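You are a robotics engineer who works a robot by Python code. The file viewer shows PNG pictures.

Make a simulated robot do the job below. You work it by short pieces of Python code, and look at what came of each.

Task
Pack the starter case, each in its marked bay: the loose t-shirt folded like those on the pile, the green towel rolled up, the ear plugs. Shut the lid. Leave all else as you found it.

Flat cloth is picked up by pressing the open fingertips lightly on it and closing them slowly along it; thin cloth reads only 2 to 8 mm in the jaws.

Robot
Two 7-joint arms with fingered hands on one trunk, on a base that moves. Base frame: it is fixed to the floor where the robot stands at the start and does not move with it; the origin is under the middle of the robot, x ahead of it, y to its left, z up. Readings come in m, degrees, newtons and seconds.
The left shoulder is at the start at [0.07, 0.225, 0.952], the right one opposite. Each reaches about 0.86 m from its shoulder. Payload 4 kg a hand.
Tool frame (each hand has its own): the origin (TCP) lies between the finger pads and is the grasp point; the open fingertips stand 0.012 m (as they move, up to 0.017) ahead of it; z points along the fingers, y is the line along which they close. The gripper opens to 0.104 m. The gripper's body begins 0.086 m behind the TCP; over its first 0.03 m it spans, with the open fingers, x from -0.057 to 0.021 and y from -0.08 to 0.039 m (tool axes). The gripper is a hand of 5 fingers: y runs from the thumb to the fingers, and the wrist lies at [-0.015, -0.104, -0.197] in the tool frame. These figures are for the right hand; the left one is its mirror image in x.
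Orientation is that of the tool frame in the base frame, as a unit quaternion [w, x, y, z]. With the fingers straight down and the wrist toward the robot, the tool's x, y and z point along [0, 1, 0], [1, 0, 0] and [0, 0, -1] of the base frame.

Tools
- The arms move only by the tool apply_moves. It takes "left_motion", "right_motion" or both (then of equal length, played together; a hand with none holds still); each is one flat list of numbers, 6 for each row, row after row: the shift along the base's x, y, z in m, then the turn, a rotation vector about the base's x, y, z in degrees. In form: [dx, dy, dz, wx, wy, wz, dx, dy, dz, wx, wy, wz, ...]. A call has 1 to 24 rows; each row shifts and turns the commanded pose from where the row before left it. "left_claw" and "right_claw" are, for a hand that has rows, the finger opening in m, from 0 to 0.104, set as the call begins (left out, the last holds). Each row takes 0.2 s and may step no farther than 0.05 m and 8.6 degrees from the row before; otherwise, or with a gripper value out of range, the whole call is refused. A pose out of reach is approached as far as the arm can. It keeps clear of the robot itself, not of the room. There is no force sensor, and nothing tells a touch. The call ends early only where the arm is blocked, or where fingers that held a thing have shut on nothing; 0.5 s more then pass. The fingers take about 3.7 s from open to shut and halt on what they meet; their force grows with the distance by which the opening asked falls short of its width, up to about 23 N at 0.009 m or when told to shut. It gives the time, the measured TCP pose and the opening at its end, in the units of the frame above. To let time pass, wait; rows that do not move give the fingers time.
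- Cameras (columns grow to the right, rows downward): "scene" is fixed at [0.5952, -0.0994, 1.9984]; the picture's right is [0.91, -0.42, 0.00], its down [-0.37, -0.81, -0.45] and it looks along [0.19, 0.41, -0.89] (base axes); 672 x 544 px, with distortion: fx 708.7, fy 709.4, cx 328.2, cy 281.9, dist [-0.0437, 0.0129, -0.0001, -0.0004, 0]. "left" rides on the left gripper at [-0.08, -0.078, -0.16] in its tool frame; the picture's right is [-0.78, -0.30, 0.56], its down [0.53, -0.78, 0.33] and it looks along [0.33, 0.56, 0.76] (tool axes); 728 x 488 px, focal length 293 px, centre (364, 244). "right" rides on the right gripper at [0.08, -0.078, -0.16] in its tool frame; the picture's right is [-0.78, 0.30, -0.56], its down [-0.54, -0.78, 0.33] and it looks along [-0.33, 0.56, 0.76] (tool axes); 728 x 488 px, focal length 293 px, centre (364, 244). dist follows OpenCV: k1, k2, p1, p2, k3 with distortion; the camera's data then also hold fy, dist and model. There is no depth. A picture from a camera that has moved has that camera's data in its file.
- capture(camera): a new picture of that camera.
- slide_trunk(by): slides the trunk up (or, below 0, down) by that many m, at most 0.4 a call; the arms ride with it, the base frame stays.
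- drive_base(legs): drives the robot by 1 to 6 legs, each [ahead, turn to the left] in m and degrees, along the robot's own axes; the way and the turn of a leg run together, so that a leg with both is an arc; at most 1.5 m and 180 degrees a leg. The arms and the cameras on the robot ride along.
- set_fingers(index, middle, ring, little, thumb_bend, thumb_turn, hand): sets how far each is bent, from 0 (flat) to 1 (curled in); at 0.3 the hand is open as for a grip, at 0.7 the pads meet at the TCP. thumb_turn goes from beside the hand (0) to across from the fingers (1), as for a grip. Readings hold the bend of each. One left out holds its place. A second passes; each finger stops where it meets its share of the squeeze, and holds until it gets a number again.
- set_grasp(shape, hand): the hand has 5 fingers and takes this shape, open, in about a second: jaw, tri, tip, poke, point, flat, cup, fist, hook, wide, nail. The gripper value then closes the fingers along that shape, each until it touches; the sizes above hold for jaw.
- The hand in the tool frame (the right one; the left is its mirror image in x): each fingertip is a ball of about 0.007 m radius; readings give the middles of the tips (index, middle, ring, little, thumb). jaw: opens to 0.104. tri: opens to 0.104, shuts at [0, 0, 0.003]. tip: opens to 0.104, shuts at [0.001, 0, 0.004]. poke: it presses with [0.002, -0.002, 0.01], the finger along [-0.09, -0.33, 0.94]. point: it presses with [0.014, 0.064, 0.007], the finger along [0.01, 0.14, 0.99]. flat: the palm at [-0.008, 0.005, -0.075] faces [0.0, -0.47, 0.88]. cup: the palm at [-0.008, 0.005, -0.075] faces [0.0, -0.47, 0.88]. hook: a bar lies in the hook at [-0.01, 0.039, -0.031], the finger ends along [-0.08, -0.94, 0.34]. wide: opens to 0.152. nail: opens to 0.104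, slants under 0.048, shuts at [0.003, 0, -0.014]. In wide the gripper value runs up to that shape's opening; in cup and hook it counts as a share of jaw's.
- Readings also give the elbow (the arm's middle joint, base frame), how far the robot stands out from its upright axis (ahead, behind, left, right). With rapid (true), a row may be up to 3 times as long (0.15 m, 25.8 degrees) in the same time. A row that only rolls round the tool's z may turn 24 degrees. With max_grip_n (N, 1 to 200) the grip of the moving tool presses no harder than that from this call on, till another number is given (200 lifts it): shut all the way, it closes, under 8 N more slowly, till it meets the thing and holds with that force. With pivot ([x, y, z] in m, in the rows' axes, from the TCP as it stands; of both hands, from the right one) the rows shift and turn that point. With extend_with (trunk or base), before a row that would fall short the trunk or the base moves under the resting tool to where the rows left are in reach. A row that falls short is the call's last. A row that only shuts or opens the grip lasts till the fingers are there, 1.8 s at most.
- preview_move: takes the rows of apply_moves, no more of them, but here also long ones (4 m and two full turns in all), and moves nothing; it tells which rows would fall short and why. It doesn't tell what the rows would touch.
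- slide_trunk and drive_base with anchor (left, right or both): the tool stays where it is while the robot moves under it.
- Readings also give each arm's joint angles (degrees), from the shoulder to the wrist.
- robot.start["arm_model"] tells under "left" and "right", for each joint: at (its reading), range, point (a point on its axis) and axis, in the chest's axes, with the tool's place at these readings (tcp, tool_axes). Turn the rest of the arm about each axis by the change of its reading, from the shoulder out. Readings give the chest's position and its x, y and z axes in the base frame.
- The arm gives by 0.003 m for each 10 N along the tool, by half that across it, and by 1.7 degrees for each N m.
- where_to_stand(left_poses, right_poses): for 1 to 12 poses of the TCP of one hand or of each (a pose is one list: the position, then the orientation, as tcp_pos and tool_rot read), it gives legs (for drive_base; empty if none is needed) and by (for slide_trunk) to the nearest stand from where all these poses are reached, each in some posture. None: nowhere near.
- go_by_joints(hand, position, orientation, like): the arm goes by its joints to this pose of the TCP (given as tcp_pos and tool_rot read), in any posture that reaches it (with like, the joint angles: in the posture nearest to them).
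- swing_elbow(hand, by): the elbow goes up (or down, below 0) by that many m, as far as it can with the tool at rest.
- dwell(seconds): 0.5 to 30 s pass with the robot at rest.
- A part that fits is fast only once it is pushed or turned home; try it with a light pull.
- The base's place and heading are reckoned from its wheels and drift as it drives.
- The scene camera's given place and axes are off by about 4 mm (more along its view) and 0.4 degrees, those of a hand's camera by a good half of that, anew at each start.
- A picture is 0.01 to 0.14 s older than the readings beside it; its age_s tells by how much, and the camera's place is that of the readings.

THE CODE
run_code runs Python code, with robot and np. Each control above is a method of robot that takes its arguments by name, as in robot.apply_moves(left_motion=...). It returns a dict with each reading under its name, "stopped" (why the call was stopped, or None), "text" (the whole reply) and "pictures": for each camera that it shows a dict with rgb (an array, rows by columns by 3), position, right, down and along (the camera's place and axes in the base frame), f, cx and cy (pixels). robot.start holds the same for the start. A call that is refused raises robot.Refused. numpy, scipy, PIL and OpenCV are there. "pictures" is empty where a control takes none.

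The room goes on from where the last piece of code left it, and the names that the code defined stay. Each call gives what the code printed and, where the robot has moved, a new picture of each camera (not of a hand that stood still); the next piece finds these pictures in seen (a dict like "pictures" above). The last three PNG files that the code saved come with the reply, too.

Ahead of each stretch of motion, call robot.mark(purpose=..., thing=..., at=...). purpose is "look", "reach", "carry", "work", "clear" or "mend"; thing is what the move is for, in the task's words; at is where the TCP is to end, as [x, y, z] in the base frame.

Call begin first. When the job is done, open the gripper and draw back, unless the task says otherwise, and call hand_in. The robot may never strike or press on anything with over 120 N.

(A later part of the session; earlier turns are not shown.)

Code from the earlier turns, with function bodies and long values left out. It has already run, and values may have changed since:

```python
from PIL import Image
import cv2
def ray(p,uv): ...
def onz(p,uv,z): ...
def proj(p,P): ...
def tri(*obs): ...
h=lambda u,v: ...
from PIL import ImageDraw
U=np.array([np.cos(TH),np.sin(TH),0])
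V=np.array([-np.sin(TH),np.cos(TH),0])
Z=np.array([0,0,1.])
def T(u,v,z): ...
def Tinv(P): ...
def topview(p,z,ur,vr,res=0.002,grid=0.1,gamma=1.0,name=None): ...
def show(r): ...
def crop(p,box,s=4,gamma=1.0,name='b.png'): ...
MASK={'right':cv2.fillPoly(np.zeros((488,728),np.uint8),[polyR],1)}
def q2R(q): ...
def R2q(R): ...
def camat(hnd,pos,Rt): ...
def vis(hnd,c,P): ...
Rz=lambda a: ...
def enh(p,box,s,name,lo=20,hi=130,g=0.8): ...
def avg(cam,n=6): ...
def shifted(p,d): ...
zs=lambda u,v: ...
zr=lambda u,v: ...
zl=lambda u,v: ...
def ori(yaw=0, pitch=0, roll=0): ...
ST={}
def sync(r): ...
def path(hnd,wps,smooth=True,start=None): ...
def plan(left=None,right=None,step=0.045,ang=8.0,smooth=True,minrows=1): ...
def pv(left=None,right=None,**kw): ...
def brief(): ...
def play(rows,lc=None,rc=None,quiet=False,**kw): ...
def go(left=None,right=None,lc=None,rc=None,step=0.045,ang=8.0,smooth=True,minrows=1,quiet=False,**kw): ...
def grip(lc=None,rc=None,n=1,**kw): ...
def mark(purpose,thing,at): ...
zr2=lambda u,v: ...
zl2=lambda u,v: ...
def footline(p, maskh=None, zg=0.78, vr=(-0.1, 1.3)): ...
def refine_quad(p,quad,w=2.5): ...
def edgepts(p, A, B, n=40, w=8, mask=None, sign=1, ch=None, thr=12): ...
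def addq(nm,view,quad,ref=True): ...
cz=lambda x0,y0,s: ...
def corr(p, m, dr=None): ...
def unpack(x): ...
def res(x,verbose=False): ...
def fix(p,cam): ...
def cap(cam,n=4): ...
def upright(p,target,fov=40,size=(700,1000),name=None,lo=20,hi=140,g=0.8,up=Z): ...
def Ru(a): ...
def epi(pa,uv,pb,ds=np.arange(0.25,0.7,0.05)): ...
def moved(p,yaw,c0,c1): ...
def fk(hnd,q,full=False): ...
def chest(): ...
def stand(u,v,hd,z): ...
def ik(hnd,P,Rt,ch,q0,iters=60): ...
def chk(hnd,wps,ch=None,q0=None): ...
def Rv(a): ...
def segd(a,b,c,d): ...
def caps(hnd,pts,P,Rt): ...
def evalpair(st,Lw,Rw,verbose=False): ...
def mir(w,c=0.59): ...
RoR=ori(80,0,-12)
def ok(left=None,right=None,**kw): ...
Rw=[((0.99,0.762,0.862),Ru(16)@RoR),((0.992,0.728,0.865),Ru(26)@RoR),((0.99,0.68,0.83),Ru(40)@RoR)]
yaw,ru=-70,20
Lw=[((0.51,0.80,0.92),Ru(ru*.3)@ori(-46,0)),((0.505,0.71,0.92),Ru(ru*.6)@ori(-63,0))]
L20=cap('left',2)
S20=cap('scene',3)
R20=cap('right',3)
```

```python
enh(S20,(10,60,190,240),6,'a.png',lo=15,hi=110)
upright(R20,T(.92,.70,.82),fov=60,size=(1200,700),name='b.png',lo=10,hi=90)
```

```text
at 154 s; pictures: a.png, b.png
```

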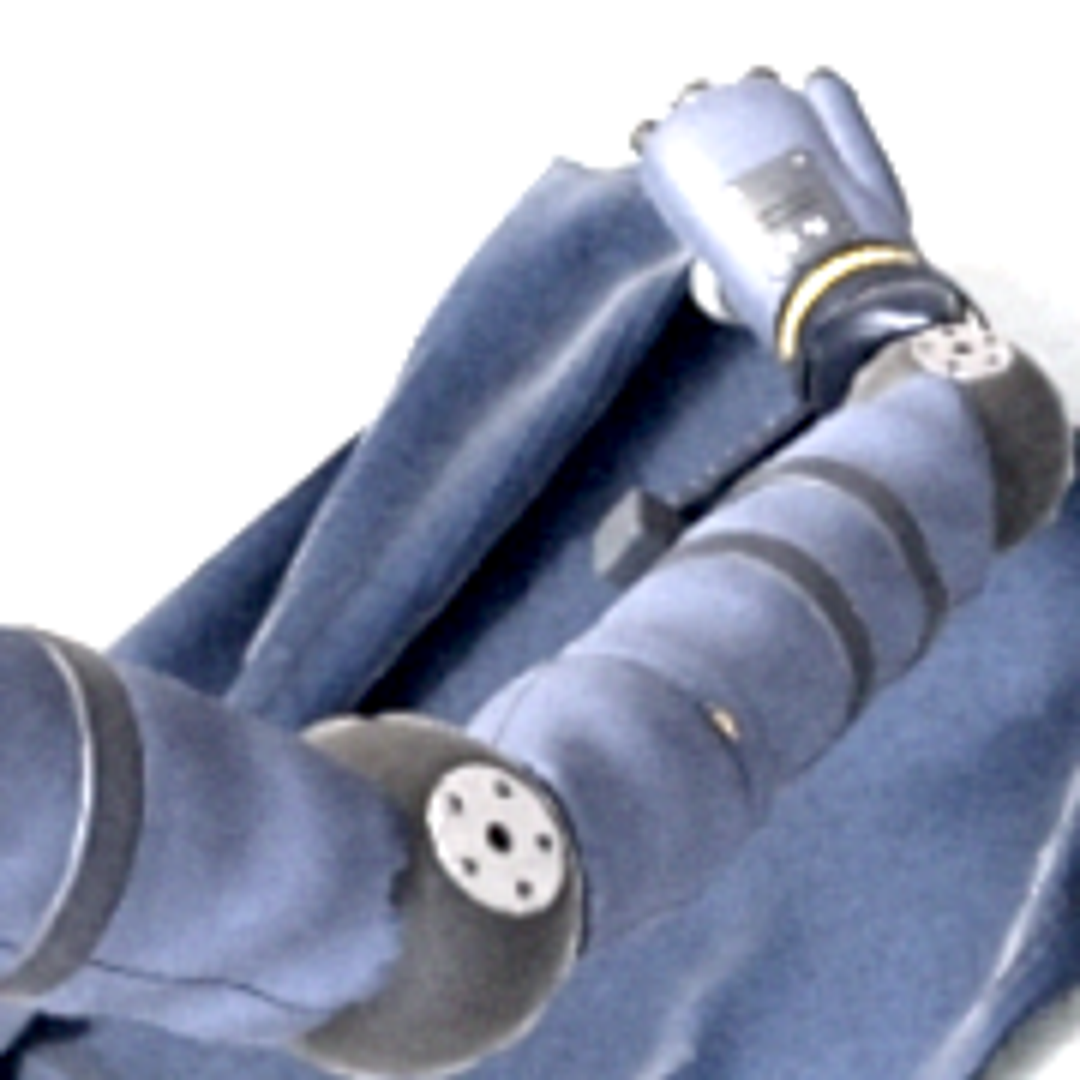

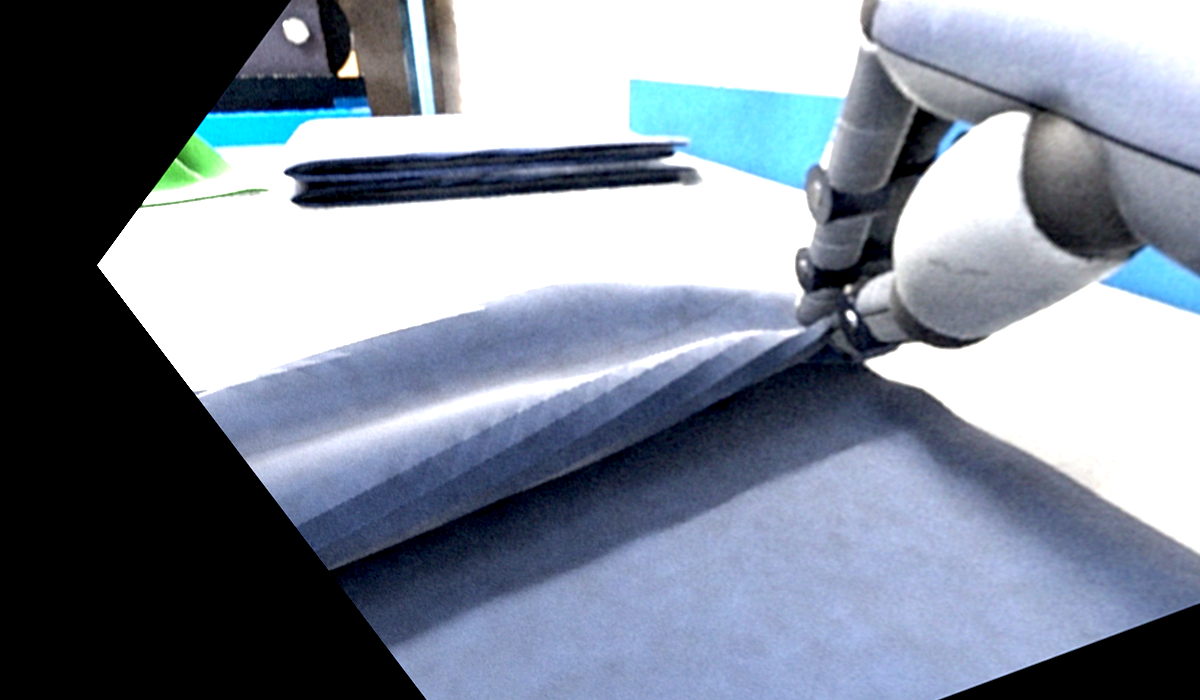

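```python
r=go(left=[((0.525,0.60,0.828),Ru(20)@ori(-70,0))],right=[((0.985,0.65,0.828),Ru(40)@RoR)],step=0.01,quiet=True)
mark('clear','loose t-shirt',(0.95,0.58,0.95))
r=grip(lc=0.03,rc=0.028,n=1,quiet=True)
Lw=[((0.53,0.595,0.86),Ru(15)@ori(-70,0)),((0.60,0.62,0.97),ori(-55,0))]
Rw=[((0.98,0.615,0.855),Ru(38)@RoR),((0.93,0.50,1.02),ori(60,15))]
g=ok(left=Lw,right=Rw);print(g)
if g[0]: r=go(left=Lw,right=Rw,step=0.035)
```

```text
(True, 'ok 6')
left [0.5994 0.6199 0.9704] err [-0.0006 -0.0001  0.0004] 0.3 open 0.0299 q [38.6, 9.4, -80.8, 119.9, 38.3, -74.5, 7.6] elbow [0.41 0.97 1.07]
right [0.9284 0.4999 1.0206] err [-0.0016 -0.0001  0.0006] 0.3 open 0.0292 q [-67.7, 79.3, 45.2, 110.4, 106.3, -21.3, -34.9] elbow [0.65 0.16 1.29]
t 160.6 chest [0.3209 0.6    1.3242] stopped None
at 161 s; pictures: scene, right, left
```

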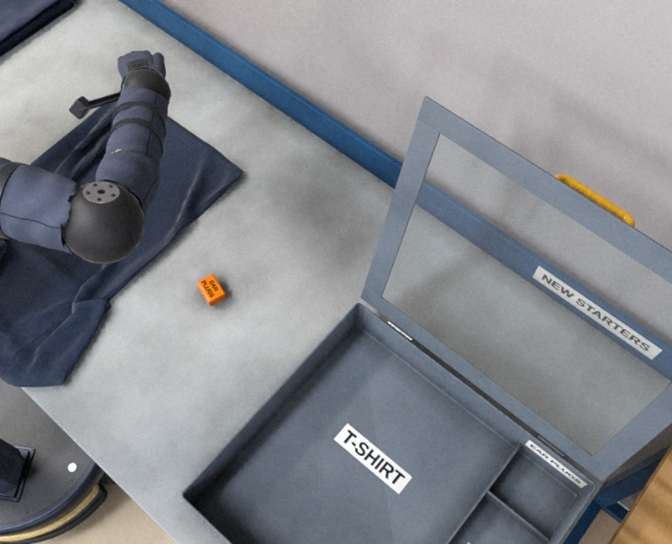

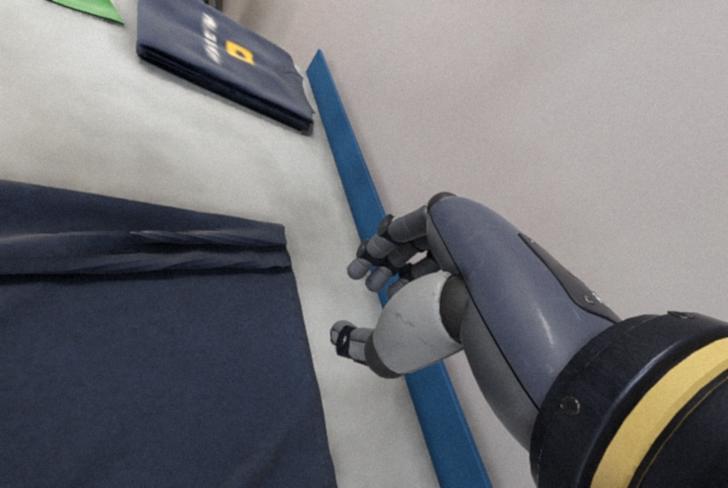

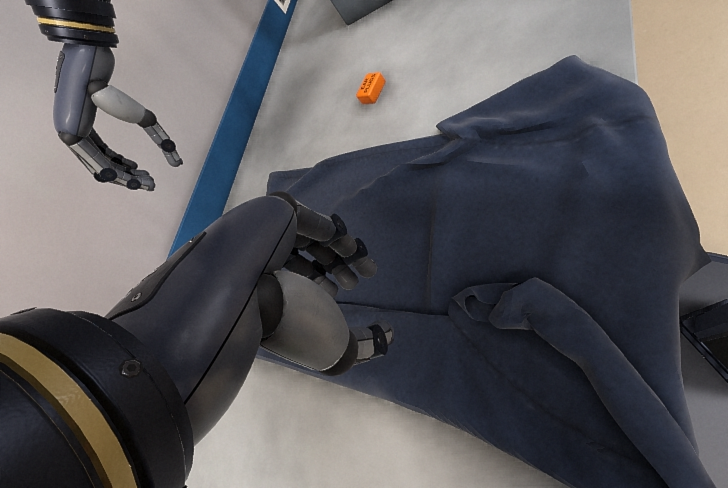

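```python
L21=cap('left',3);S21=cap('scene',3);R21=cap('right',3)
def mosaic(ps,z,ur,vr,res,name,gamma=0.55,grid=0.05):
    us=np.arange(ur[1],ur[0],-res);vs=np.arange(vr[1],vr[0],-res);vv,uu=np.meshgrid(vs,us)
    Pw=uu.reshape(-1,1)*U+vv.reshape(-1,1)*V+z*Z;out=np.zeros((len(us),len(vs),3),np.uint8)
    for p,cam in ps[::-1]:
        q=np.nan_to_num(proj(p,Pw),nan=-1e4).reshape(len(us),len(vs),2).astype(np.float32)
        im=cv2.remap(p['rgb'],q[...,0],q[...,1],cv2.INTER_CUBIC)
        good=np.ones(p['rgb'].shape[:2],np.uint8) if cam=='scene' else 1-cv2.dilate(MASK[cam],np.ones((25,25),np.uint8))
        m=cv2.remap(good,q[...,0],q[...,1],cv2.INTER_NEAREST)>0;out[m]=im[m]
    im=Image.fromarray((255*(out/255.)**gamma).astype(np.uint8));d=ImageDraw.Draw(im,'RGBA')
    for u in np.arange(np.ceil(ur[0]/grid)*grid,ur[1],grid):
        y=(ur[1]-u)/res;d.line([(0,y),(im.width,y)],fill=(255,255,0,60));d.text((2,y),f'{u:.2f}',fill=(255,0,0,255))
    for v in np.arange(np.ceil(vr[0]/grid)*grid,vr[1],grid):
        x=(vr[1]-v)/res;d.line([(x,0),(x,im.height)],fill=(255,255,0,60));d.text((x+2,2),f'{v:.2f}',fill=(255,0,0,255))
    im.save(name)
mosaic([(L21,'left'),(R21,'right')],0.81,(0.33,1.10),(0.2,0.85),0.0008,'a.png')
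topview(R21,0.81,(0.33,1.10),(0.2,0.85),res=0.001,grid=0.05,gamma=0.55,name='b.png')
```

```text
at 161 s; pictures: a.png, b.png
```

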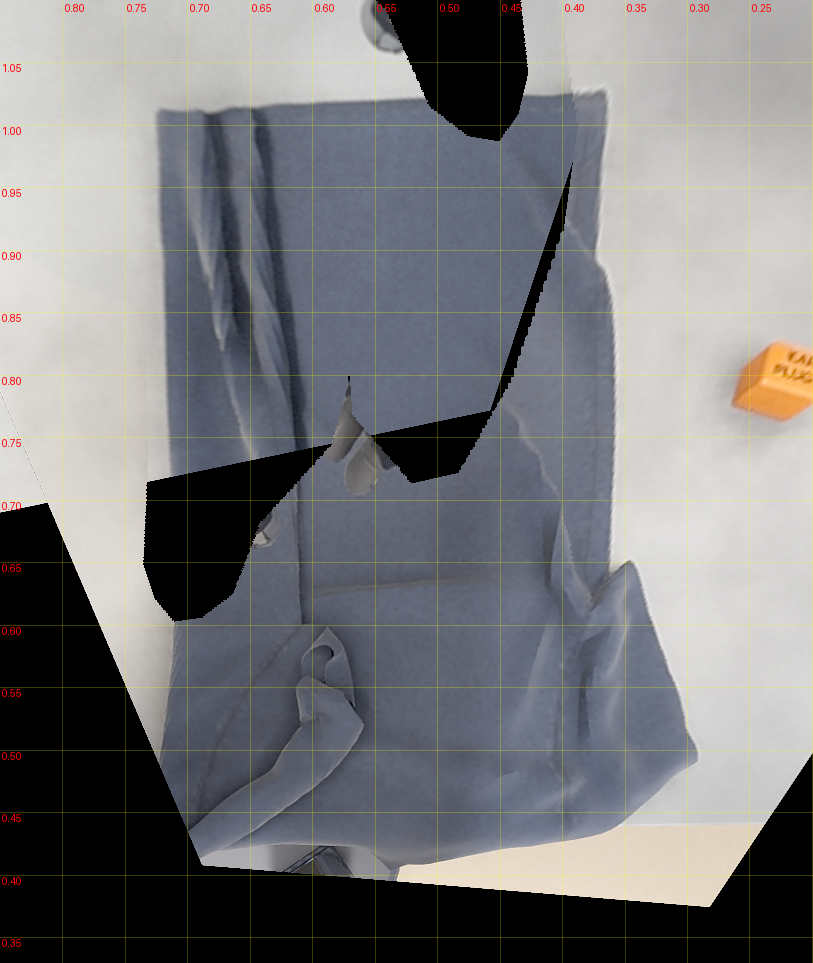

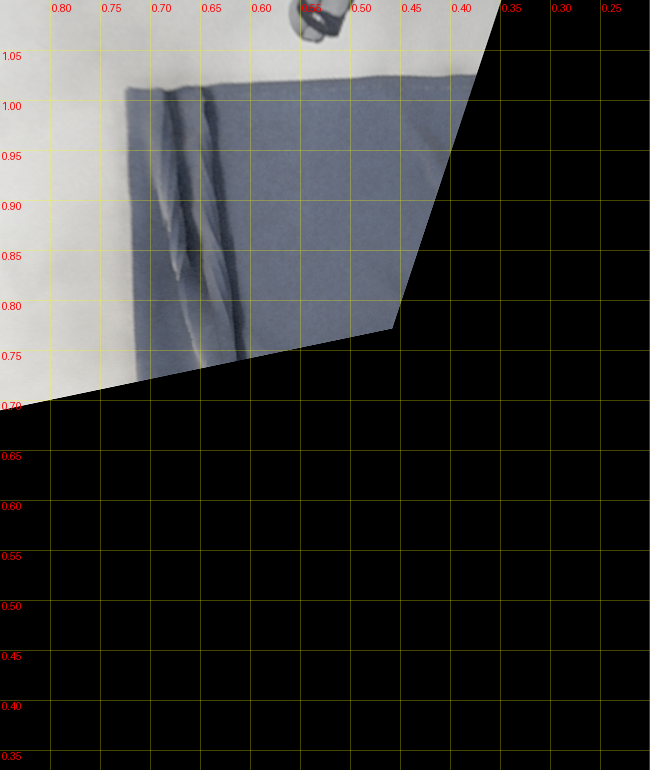

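```python
mark('reach','loose t-shirt',(1.0,0.39,0.90))
r=robot.drive_base(legs=[[0,-68]]);sync(r);brief()
RoL=ori(-80,0,12)
Lw=[((0.70,0.42,0.98),ori(-100,0,5)),((0.99,0.40,0.89),RoL)]
Rw=[((0.50,0.12,0.99),ori(15,8)),((0.52,0.28,0.90),ori(40,0))]
print(ok(left=Lw,right=Rw))
```

```text
left [0.4361 0.3459 0.9707] err [0. 0. 0.] 0.0 open 0.0299 q [38.5, 9.3, -80.8, 119.9, 38.2, -74.6, 7.7] elbow [0.7  0.65 1.07]
right [ 0.4404 -0.0046  1.0208] err [0. 0. 0.] 0.0 open 0.0292 q [-67.1, 79.3, 44.7, 110.3, 106.5, -21.5, -35.0] elbow [0.03 0.13 1.29]
t 164.9 chest [0.3204 0.5998 1.3242] stopped None
(True, 'ok 13')
at 165 s; pictures: scene, right, left
```

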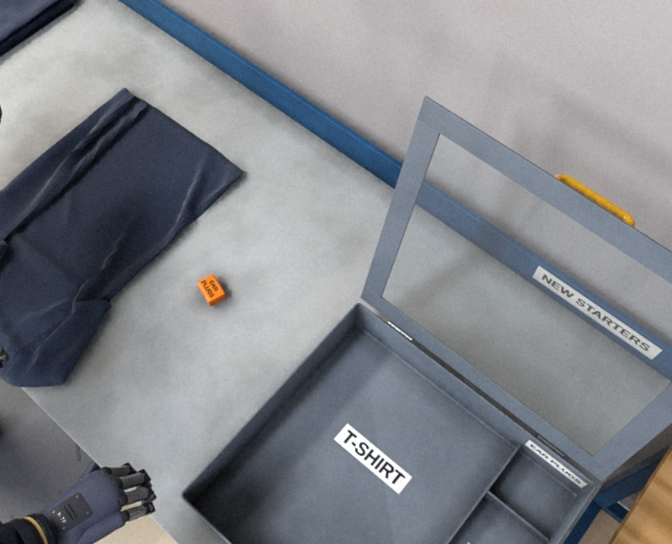

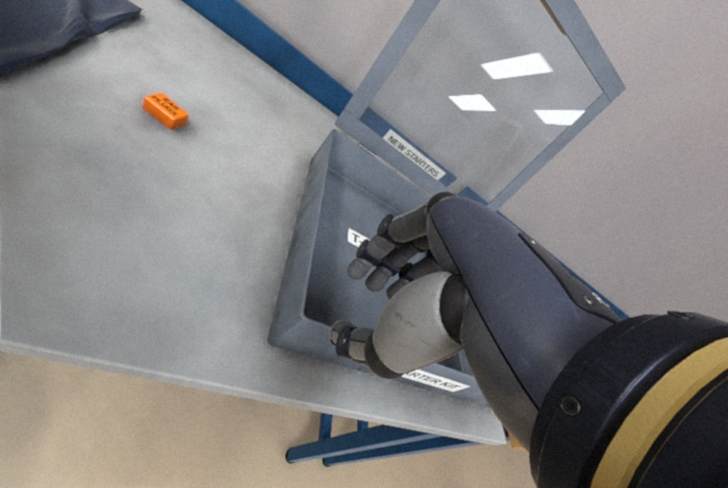

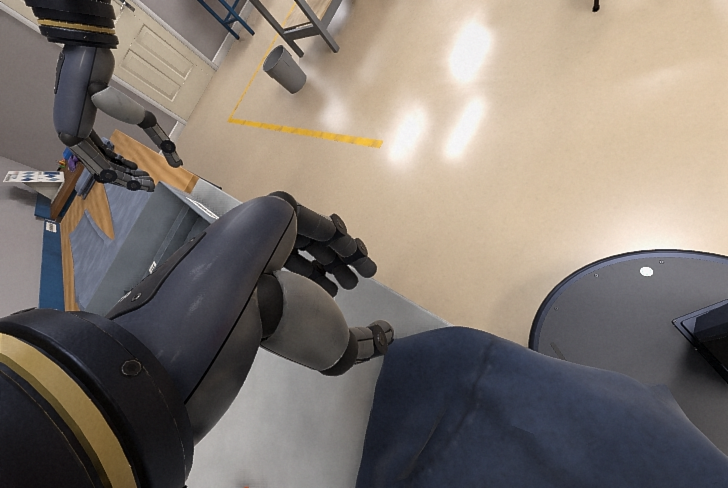

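```python
S22=cap('scene',4);R22=cap('right',2)
r=go(left=Lw,right=Rw)
L23=cap('left',3);R23=cap('right',3)
topview(L23,0.805,(0.82,1.10),(0.28,0.56),res=0.0004,grid=0.025,gamma=0.55,name='a.png')
topview(R23,0.805,(0.38,0.72),(0.22,0.56),res=0.0004,grid=0.025,gamma=0.55,name='b.png')
topview(S22,0.805,(0.38,1.10),(0.18,0.8),res=0.0008,grid=0.05,gamma=0.5,name='c.png')
```

```text
left [0.9907 0.4007 0.8909] err [0.0007 0.0007 0.0009] 0.3 open 0.0299 q [48.9, 34.8, -59.8, 67.4, 60.8, -42.6, -23.5] elbow [0.79 0.76 1.15]
right [0.5205 0.28   0.8999] err [ 0.0005  0.     -0.0001] 0.3 open 0.0292 q [9.2, 50.3, -39.7, 120.9, 62.3, -58.7, -32.8] elbow [0.15 0.15 1.11]
t 169.0 chest [0.3204 0.6002 1.3234] stopped None
at 169 s; pictures: scene, right, left, a.png, b.png, c.png
```

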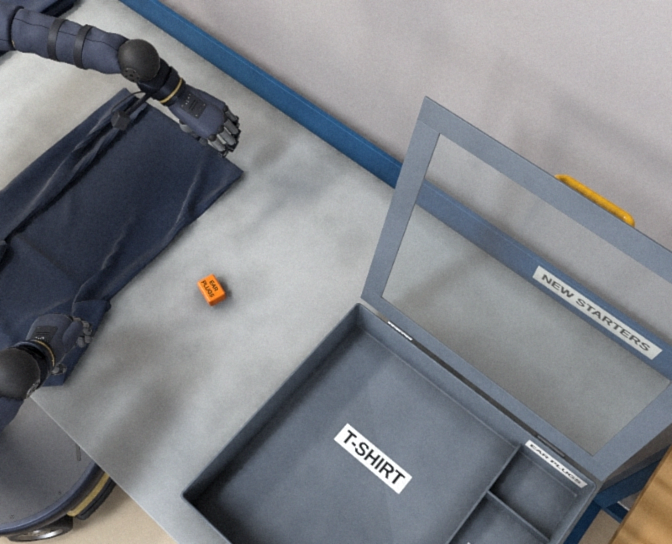

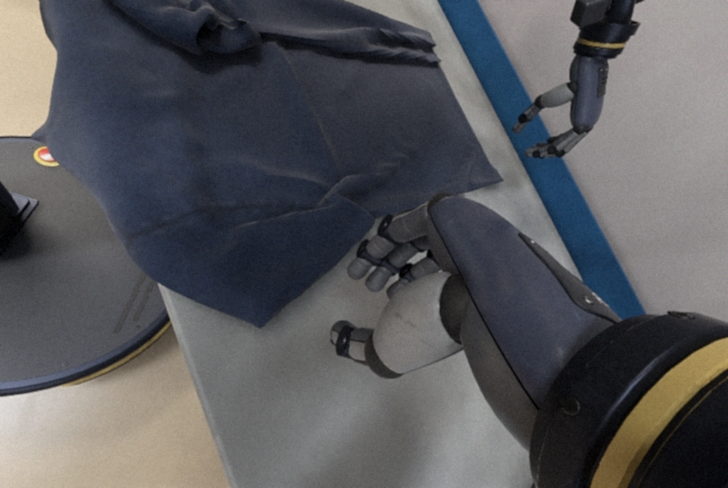

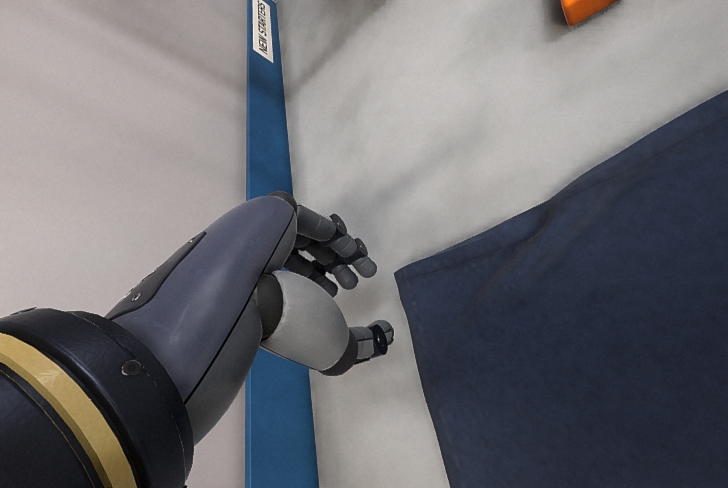

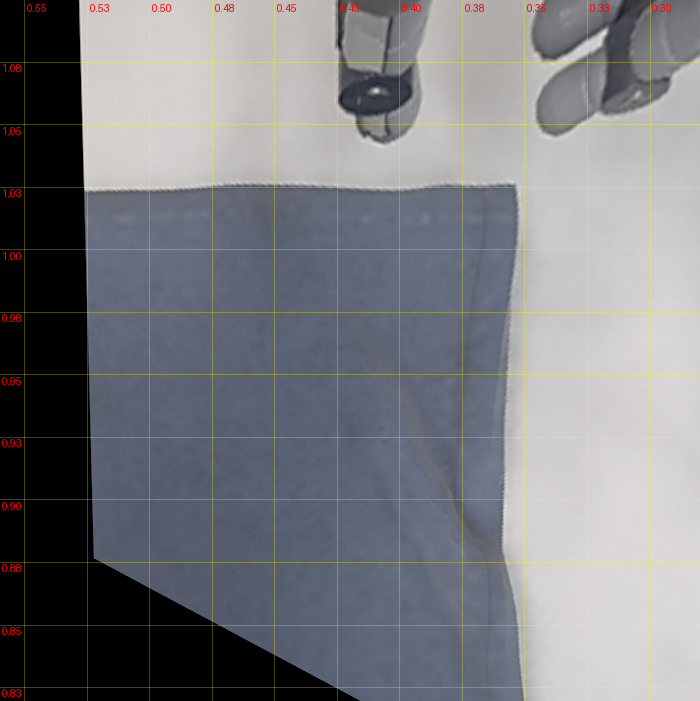

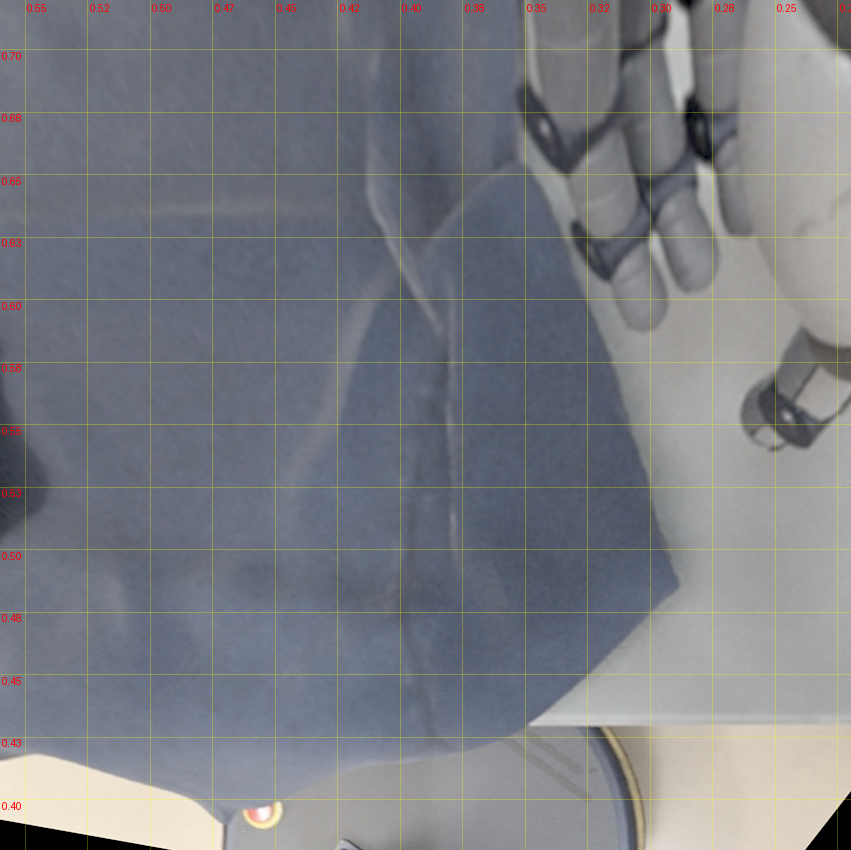

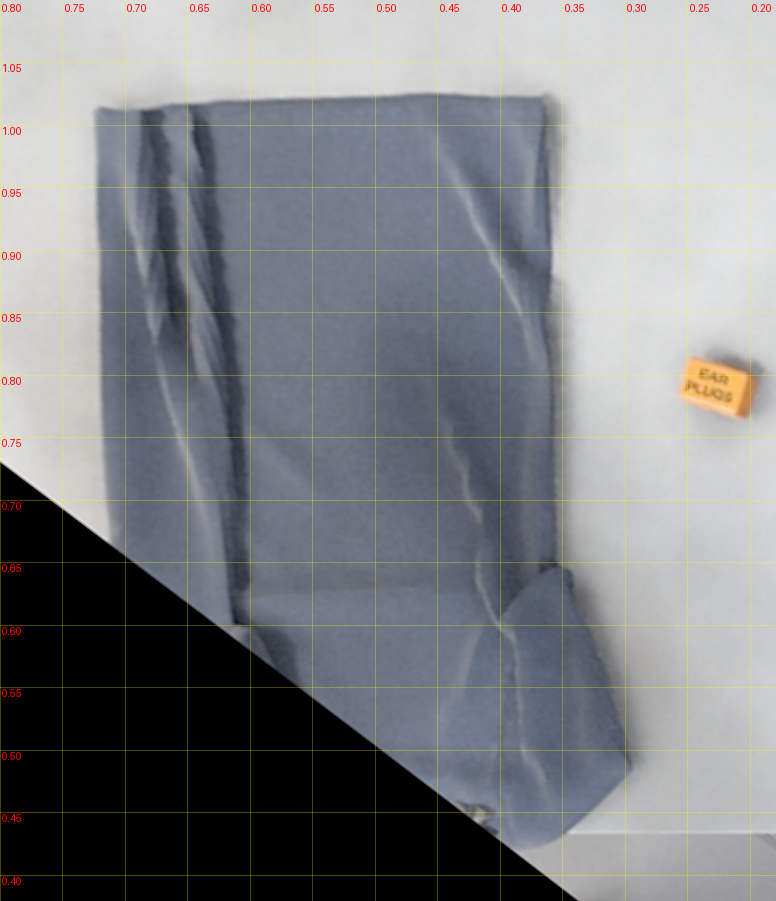

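```python
RoS=ori(78,0)
Lw=[((1.0,0.376,0.84),RoL),((1.0,0.375,0.8115),RoL)];Rw=[((0.515,0.322,0.84),RoS),((0.515,0.323,0.8115),RoS)]
Lf=[((1.0,0.39,0.8115),RoL),((1.0,0.41,0.85),Ru(-12)@RoL),((1.0,0.465,0.865),Ru(-26)@RoL),((0.998,0.513,0.83),Ru(-40)@RoL)]
Rf=[((0.515,0.338,0.8115),RoS),((0.515,0.37,0.875),Ru(-5)@RoS),((0.515,0.46,0.90),Ru(-12)@RoS),((0.525,0.548,0.83),Ru(-20)@RoS)]
g=ok(left=Lw+Lf,right=Rw+Rf);print(g)
if g[0]:
    mark('reach','loose t-shirt',(1.0,0.375,0.812))
    r=go(left=Lw,right=Rw,step=0.02,ang=10 if 0 else 8)
    Lq=cap('left',1);Rq=cap('right',1);enh(Lq,(280,190,560,400),3,'a.png',lo=15,hi=130);enh(Rq,(170,190,450,400),3,'b.png',lo=15,hi=130)
    r=go(left=Lf[:1],right=Rf[:1],lc=0.0,rc=0.0,minrows=6,quiet=True)
    r=grip(lc=0.0,rc=0.0,n=1,quiet=True);print(r['left_fingertips'],r['right_fingertips'])
    mark('work','loose t-shirt',(0.998,0.513,0.83))
    r=go(left=Lf[1:2],right=Rf[1:2],step=0.022)
```

```text
(True, 'ok 13')
left [0.9997 0.3754 0.8136] err [-0.0003  0.0004  0.0021] 0.1 open 0.0299 q [48.2, 21.9, -58.7, 43.1, 68.2, -33.6, -40.8] elbow [0.77 0.69 1.12]
right [0.5154 0.3238 0.814 ] err [0.0004 0.0008 0.0025] 0.4 open 0.0292 q [18.3, 39.3, -54.3, 101.1, 74.2, -67.8, -75.5] elbow [0.21 0.16 1.08]
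t 170.9 chest [0.3198 0.6006 1.3236] stopped None
[[-0.0082, 0.0048, 0.0053], [0.0118, 0.0036, 0.0043], [0.0284, 0.0007, -0.0001], [0.0426, 0.0017, -0.0123], [0.0008, -0.0064, 0.0047]] [[0.0065, 0.0006, 0.003], [-0.0115, 0.0037, 0.0035], [-0.0277, -0.0008, 0.0003], [-0.0425, 0.0016, -0.0119], [-0.001, -0.0055, 0.0029]]
left [1.0012 0.4112 0.85  ] err [0.0012 0.0012 0.    ] 0.3 open 0.0 q [39.8, 34.0, -51.0, 59.8, 80.0, -29.4, -48.2] elbow [0.76 0.77 1.11]
right [0.5153 0.3703 0.8756] err [0.0003 0.0003 0.0006] 0.2 open 0.0 q [20.4, 37.8, -57.0, 117.1, 63.0, -74.6, -55.6] elbow [0.22 0.16 1.07]
t 175.1 chest [0.3208 0.6    1.3234] stopped None
at 175 s; pictures: scene, right, left, a.png, b.png
```

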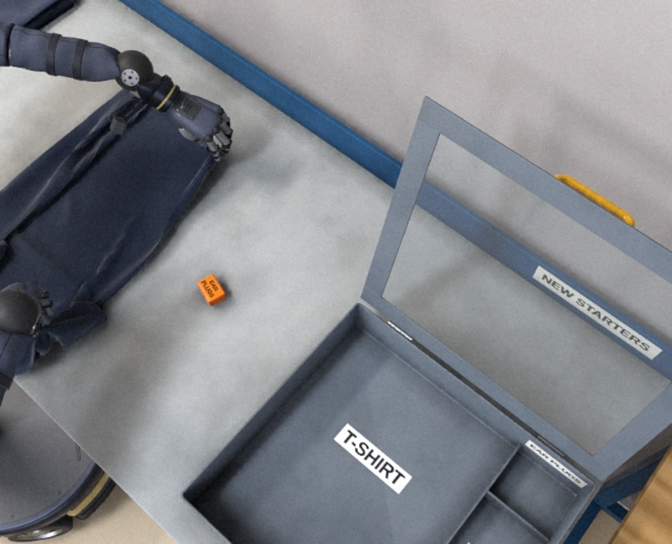

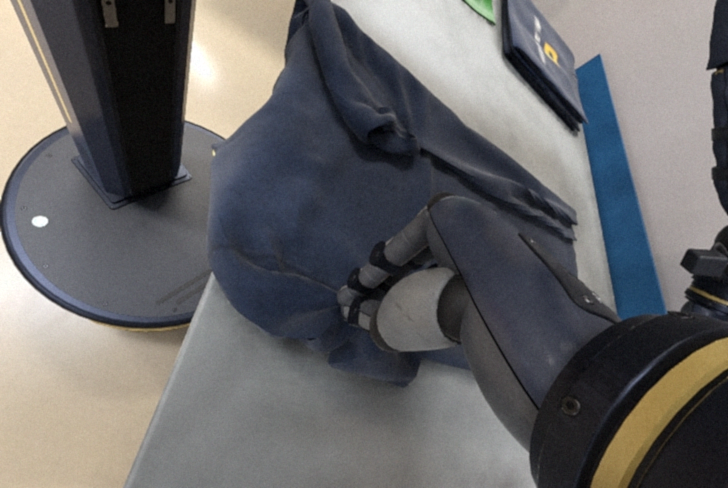

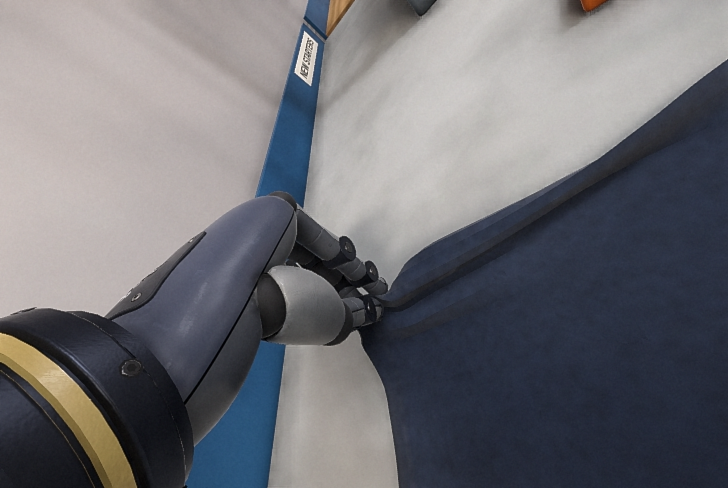

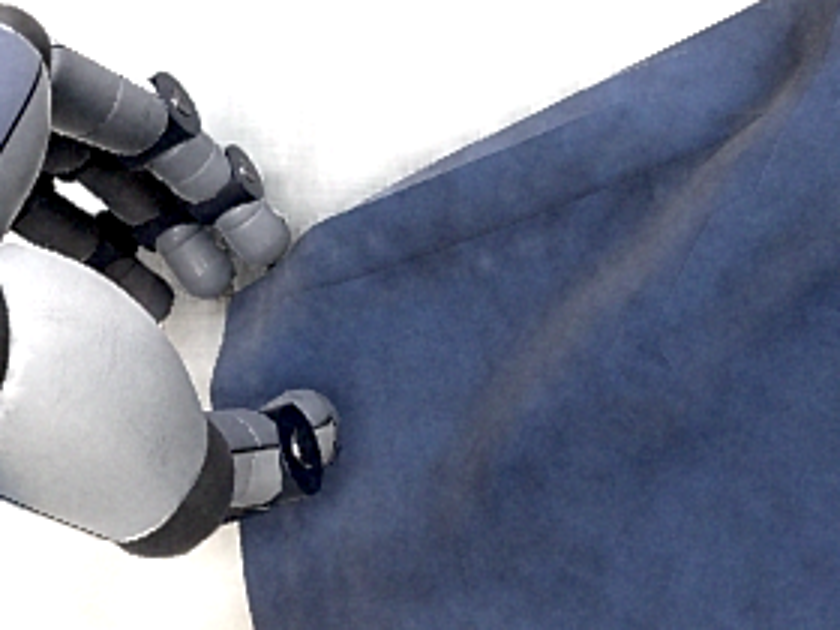

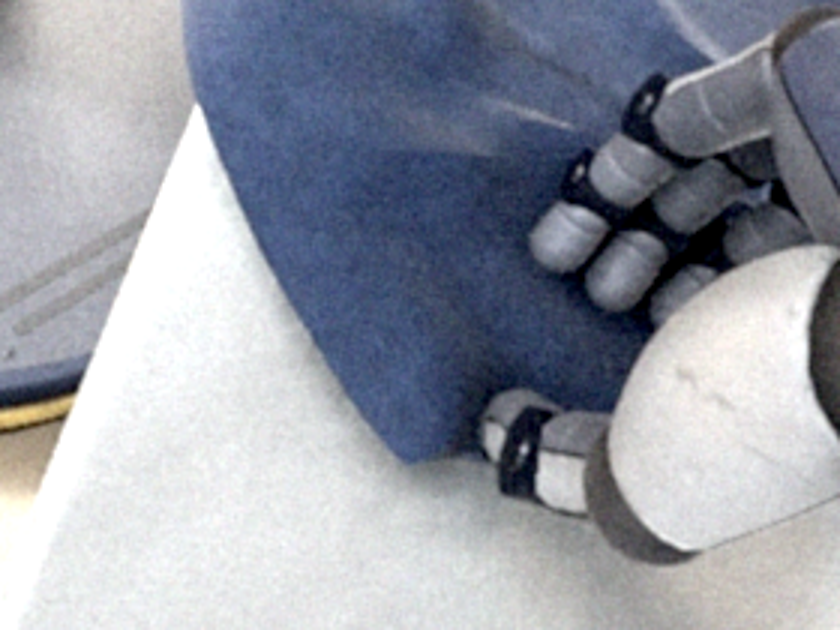

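```python
R24=cap('right',5);S24=cap('scene',5)
enh(R24,(190,200,470,410),4,'a.png',lo=15,hi=100)
enh(S24,(0,260,140,400),7,'b.png',lo=15,hi=110)
topview(R24,0.81,(0.38,0.72),(0.22,0.56),res=0.0004,grid=0.025,gamma=0.55,name='c.png')
print(proj(S24,[np.array(ST['right_tcp_pos'])]))
```

```text
[[ 33.2265 330.9461]]
at 175 s; pictures: a.png, b.png, c.png
```

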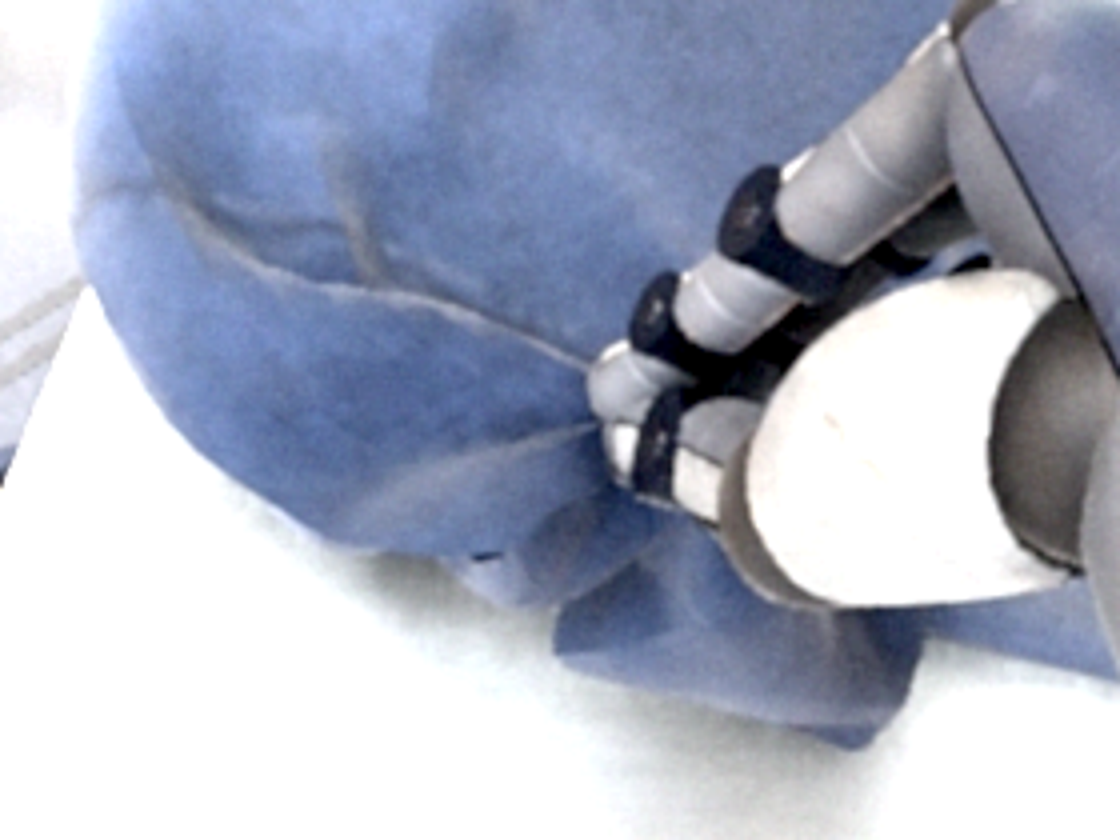

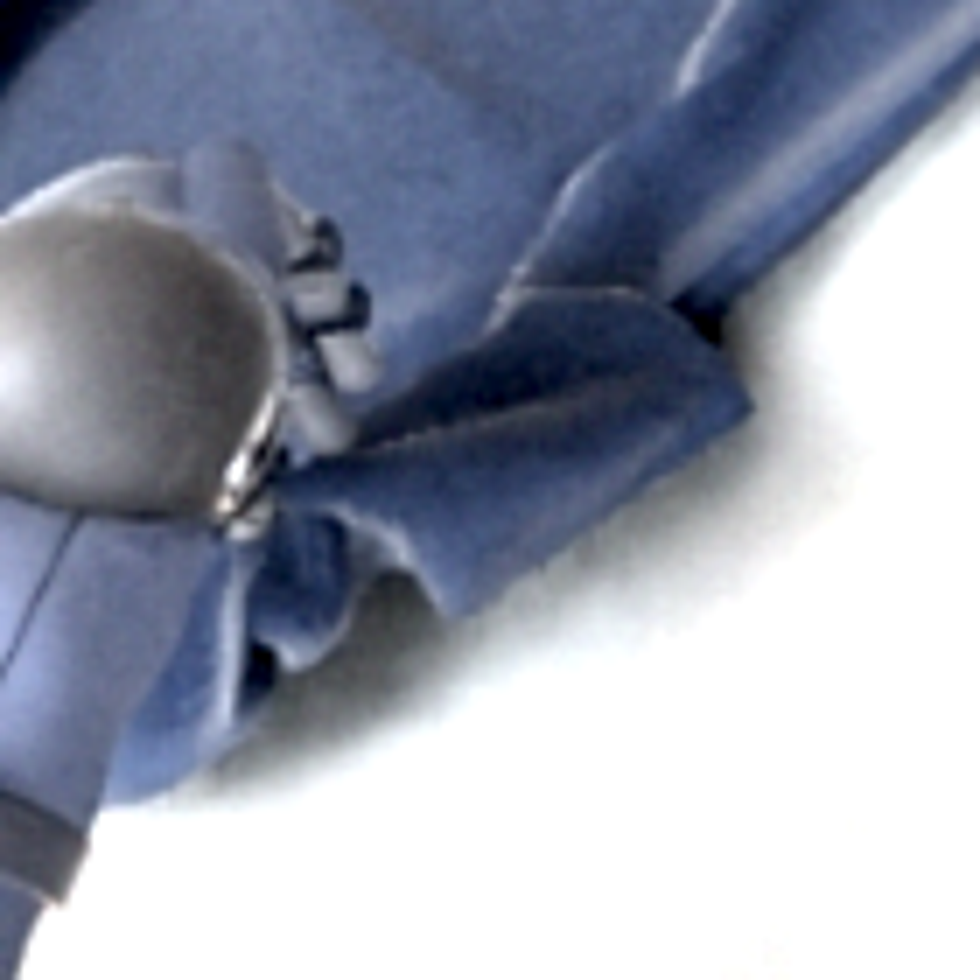

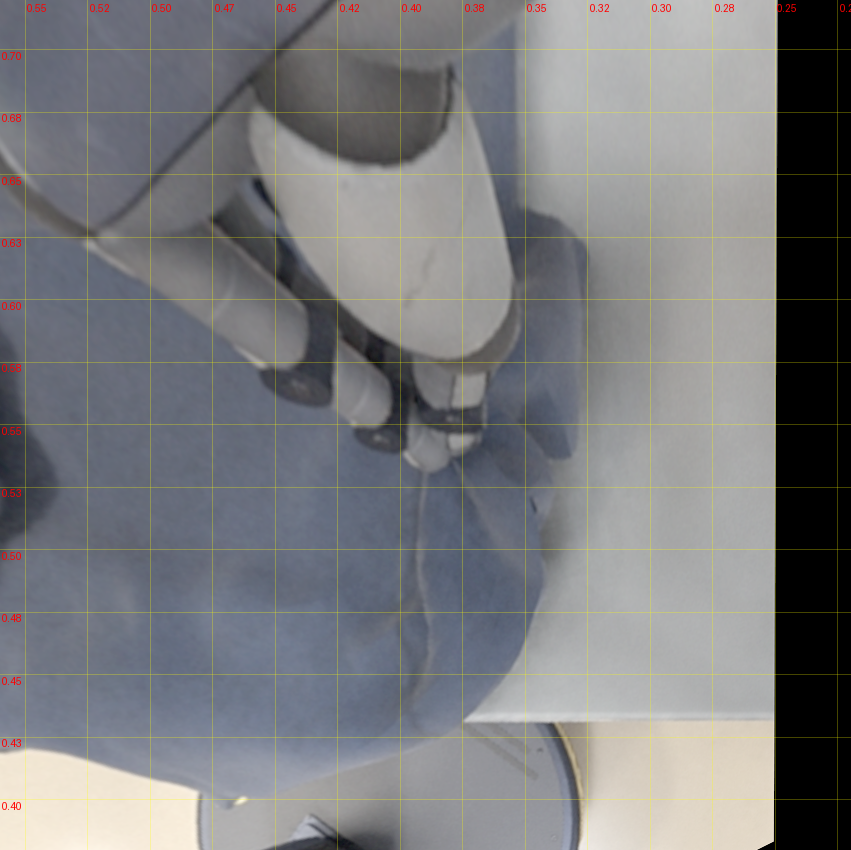

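```python
Rf2=[((0.515,0.46,0.915),Ru(-12)@RoS),((0.52,0.55,0.845),Ru(-20)@RoS)]
Lf2=[((1.0,0.465,0.868),Ru(-26)@RoL),((0.998,0.513,0.835),Ru(-40)@RoL)]
r=go(left=Lf2,right=Rf2,step=0.025)
R25=cap('right',3);S25=cap('scene',4)
topview(S25,0.81,(0.38,1.10),(0.25,0.8),res=0.0008,grid=0.05,gamma=0.5,name='a.png')
topview(R25,0.81,(0.36,0.80),(0.33,0.8),res=0.0005,grid=0.05,gamma=0.55,name='b.png')
```

```text
left [0.9988 0.5142 0.8353] err [0.0008 0.0012 0.0003] 0.3 open 0.0 q [18.1, 30.1, -11.2, 48.7, 125.9, -49.0, -111.2] elbow [0.69 0.81 1.06]
right [0.5198 0.5506 0.8454] err [-0.0002  0.0006  0.0004] 0.5 open 0.0 q [17.8, 9.5, -81.1, 111.0, 24.8, -86.2, -29.2] elbow [0.31 0.29 1.01]
t 178.2 chest [0.321  0.6004 1.3238] stopped None
at 178 s; pictures: scene, right, left, a.png, b.png
```

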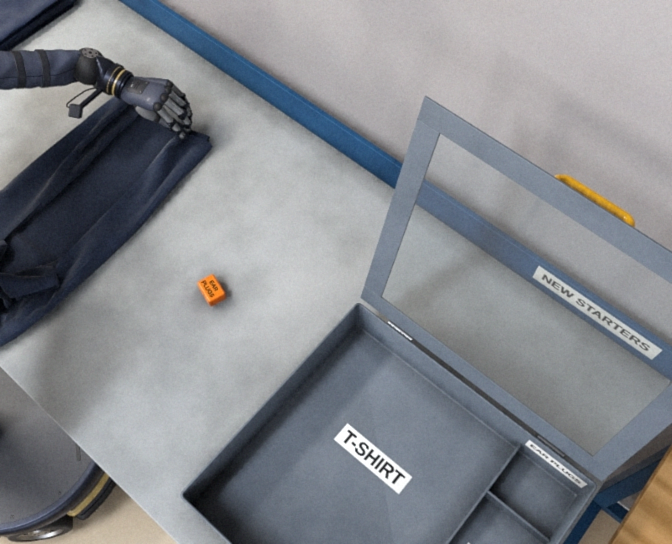

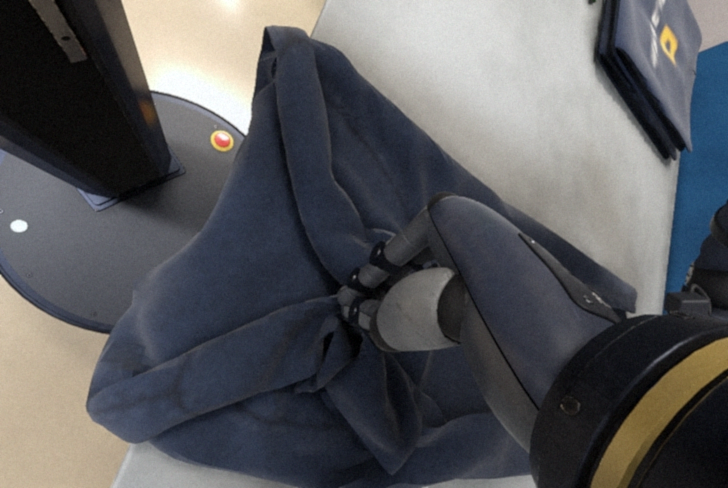

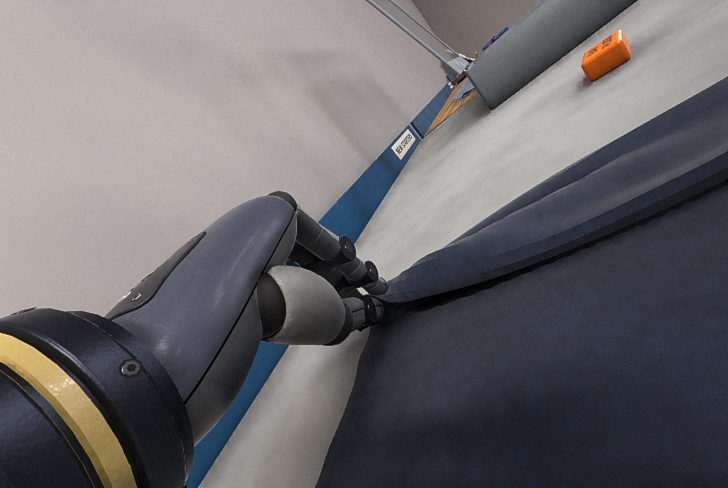

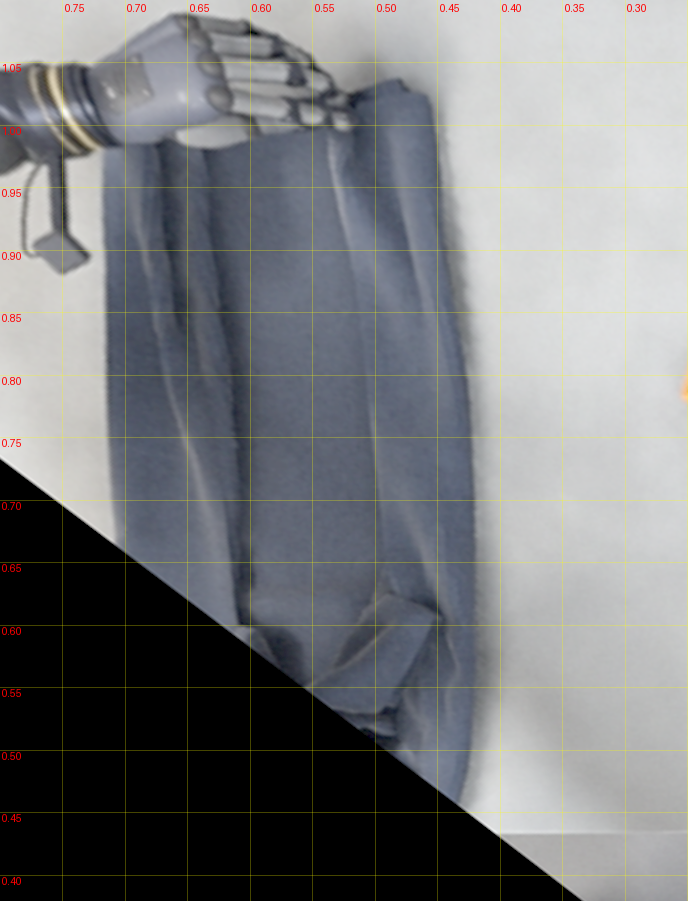

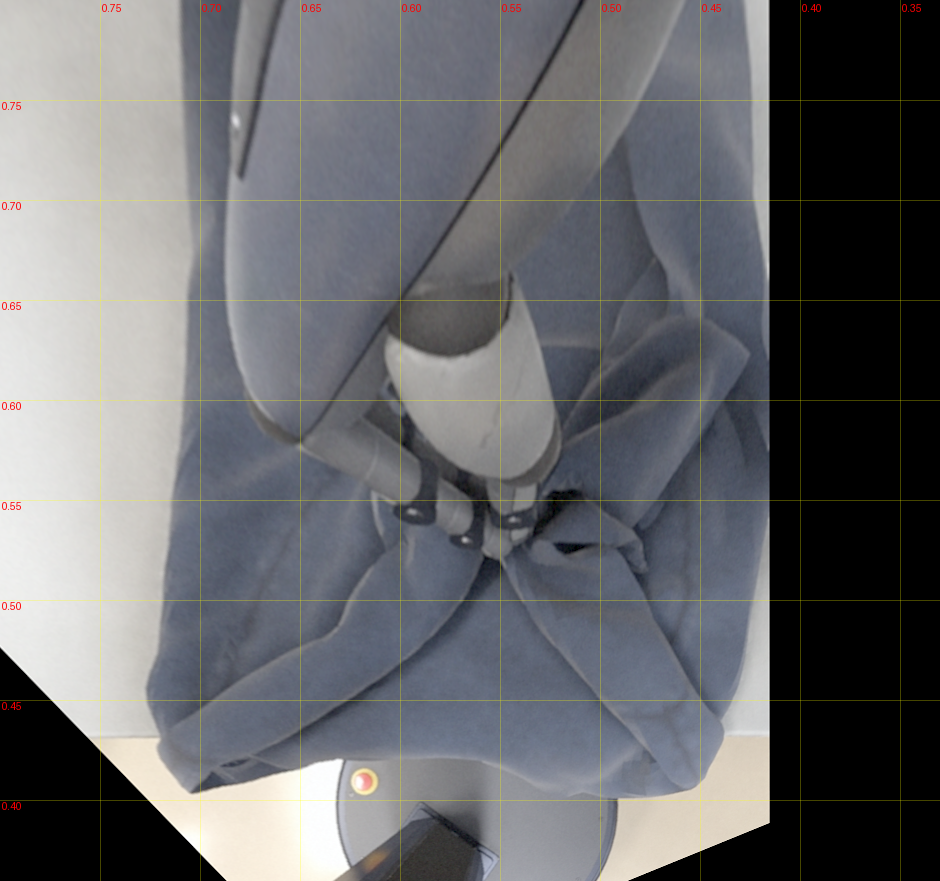

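```python
r=go(left=[((0.999,0.515,0.828),Ru(-40)@RoL)],right=[((0.515,0.587,0.835),Ru(-20)@RoS)],step=0.012)
R25=cap('right',3);S25=cap('scene',4)
topview(S25,0.81,(0.38,1.10),(0.25,0.8),res=0.0008,grid=0.05,gamma=0.5,name='a.png')
topview(R25,0.81,(0.36,0.80),(0.33,0.8),res=0.0005,grid=0.05,gamma=0.55,name='b.png')
```

```text
left [1.0001 0.516  0.8281] err [0.0011 0.001  0.0001] 0.3 open 0.0 q [19.1, 29.4, -10.7, 45.8, 126.0, -50.4, -113.0] elbow [0.69 0.81 1.06]
right [0.5145 0.5875 0.8349] err [-0.0005  0.0005 -0.0001] 0.4 open 0.0 q [15.6, 5.1, -84.2, 106.8, 20.9, -85.2, -27.0] elbow [0.32 0.32 1.01]
t 179.6 chest [0.3209 0.6001 1.3238] stopped None
at 180 s; pictures: scene, right, left, a.png, b.png
```

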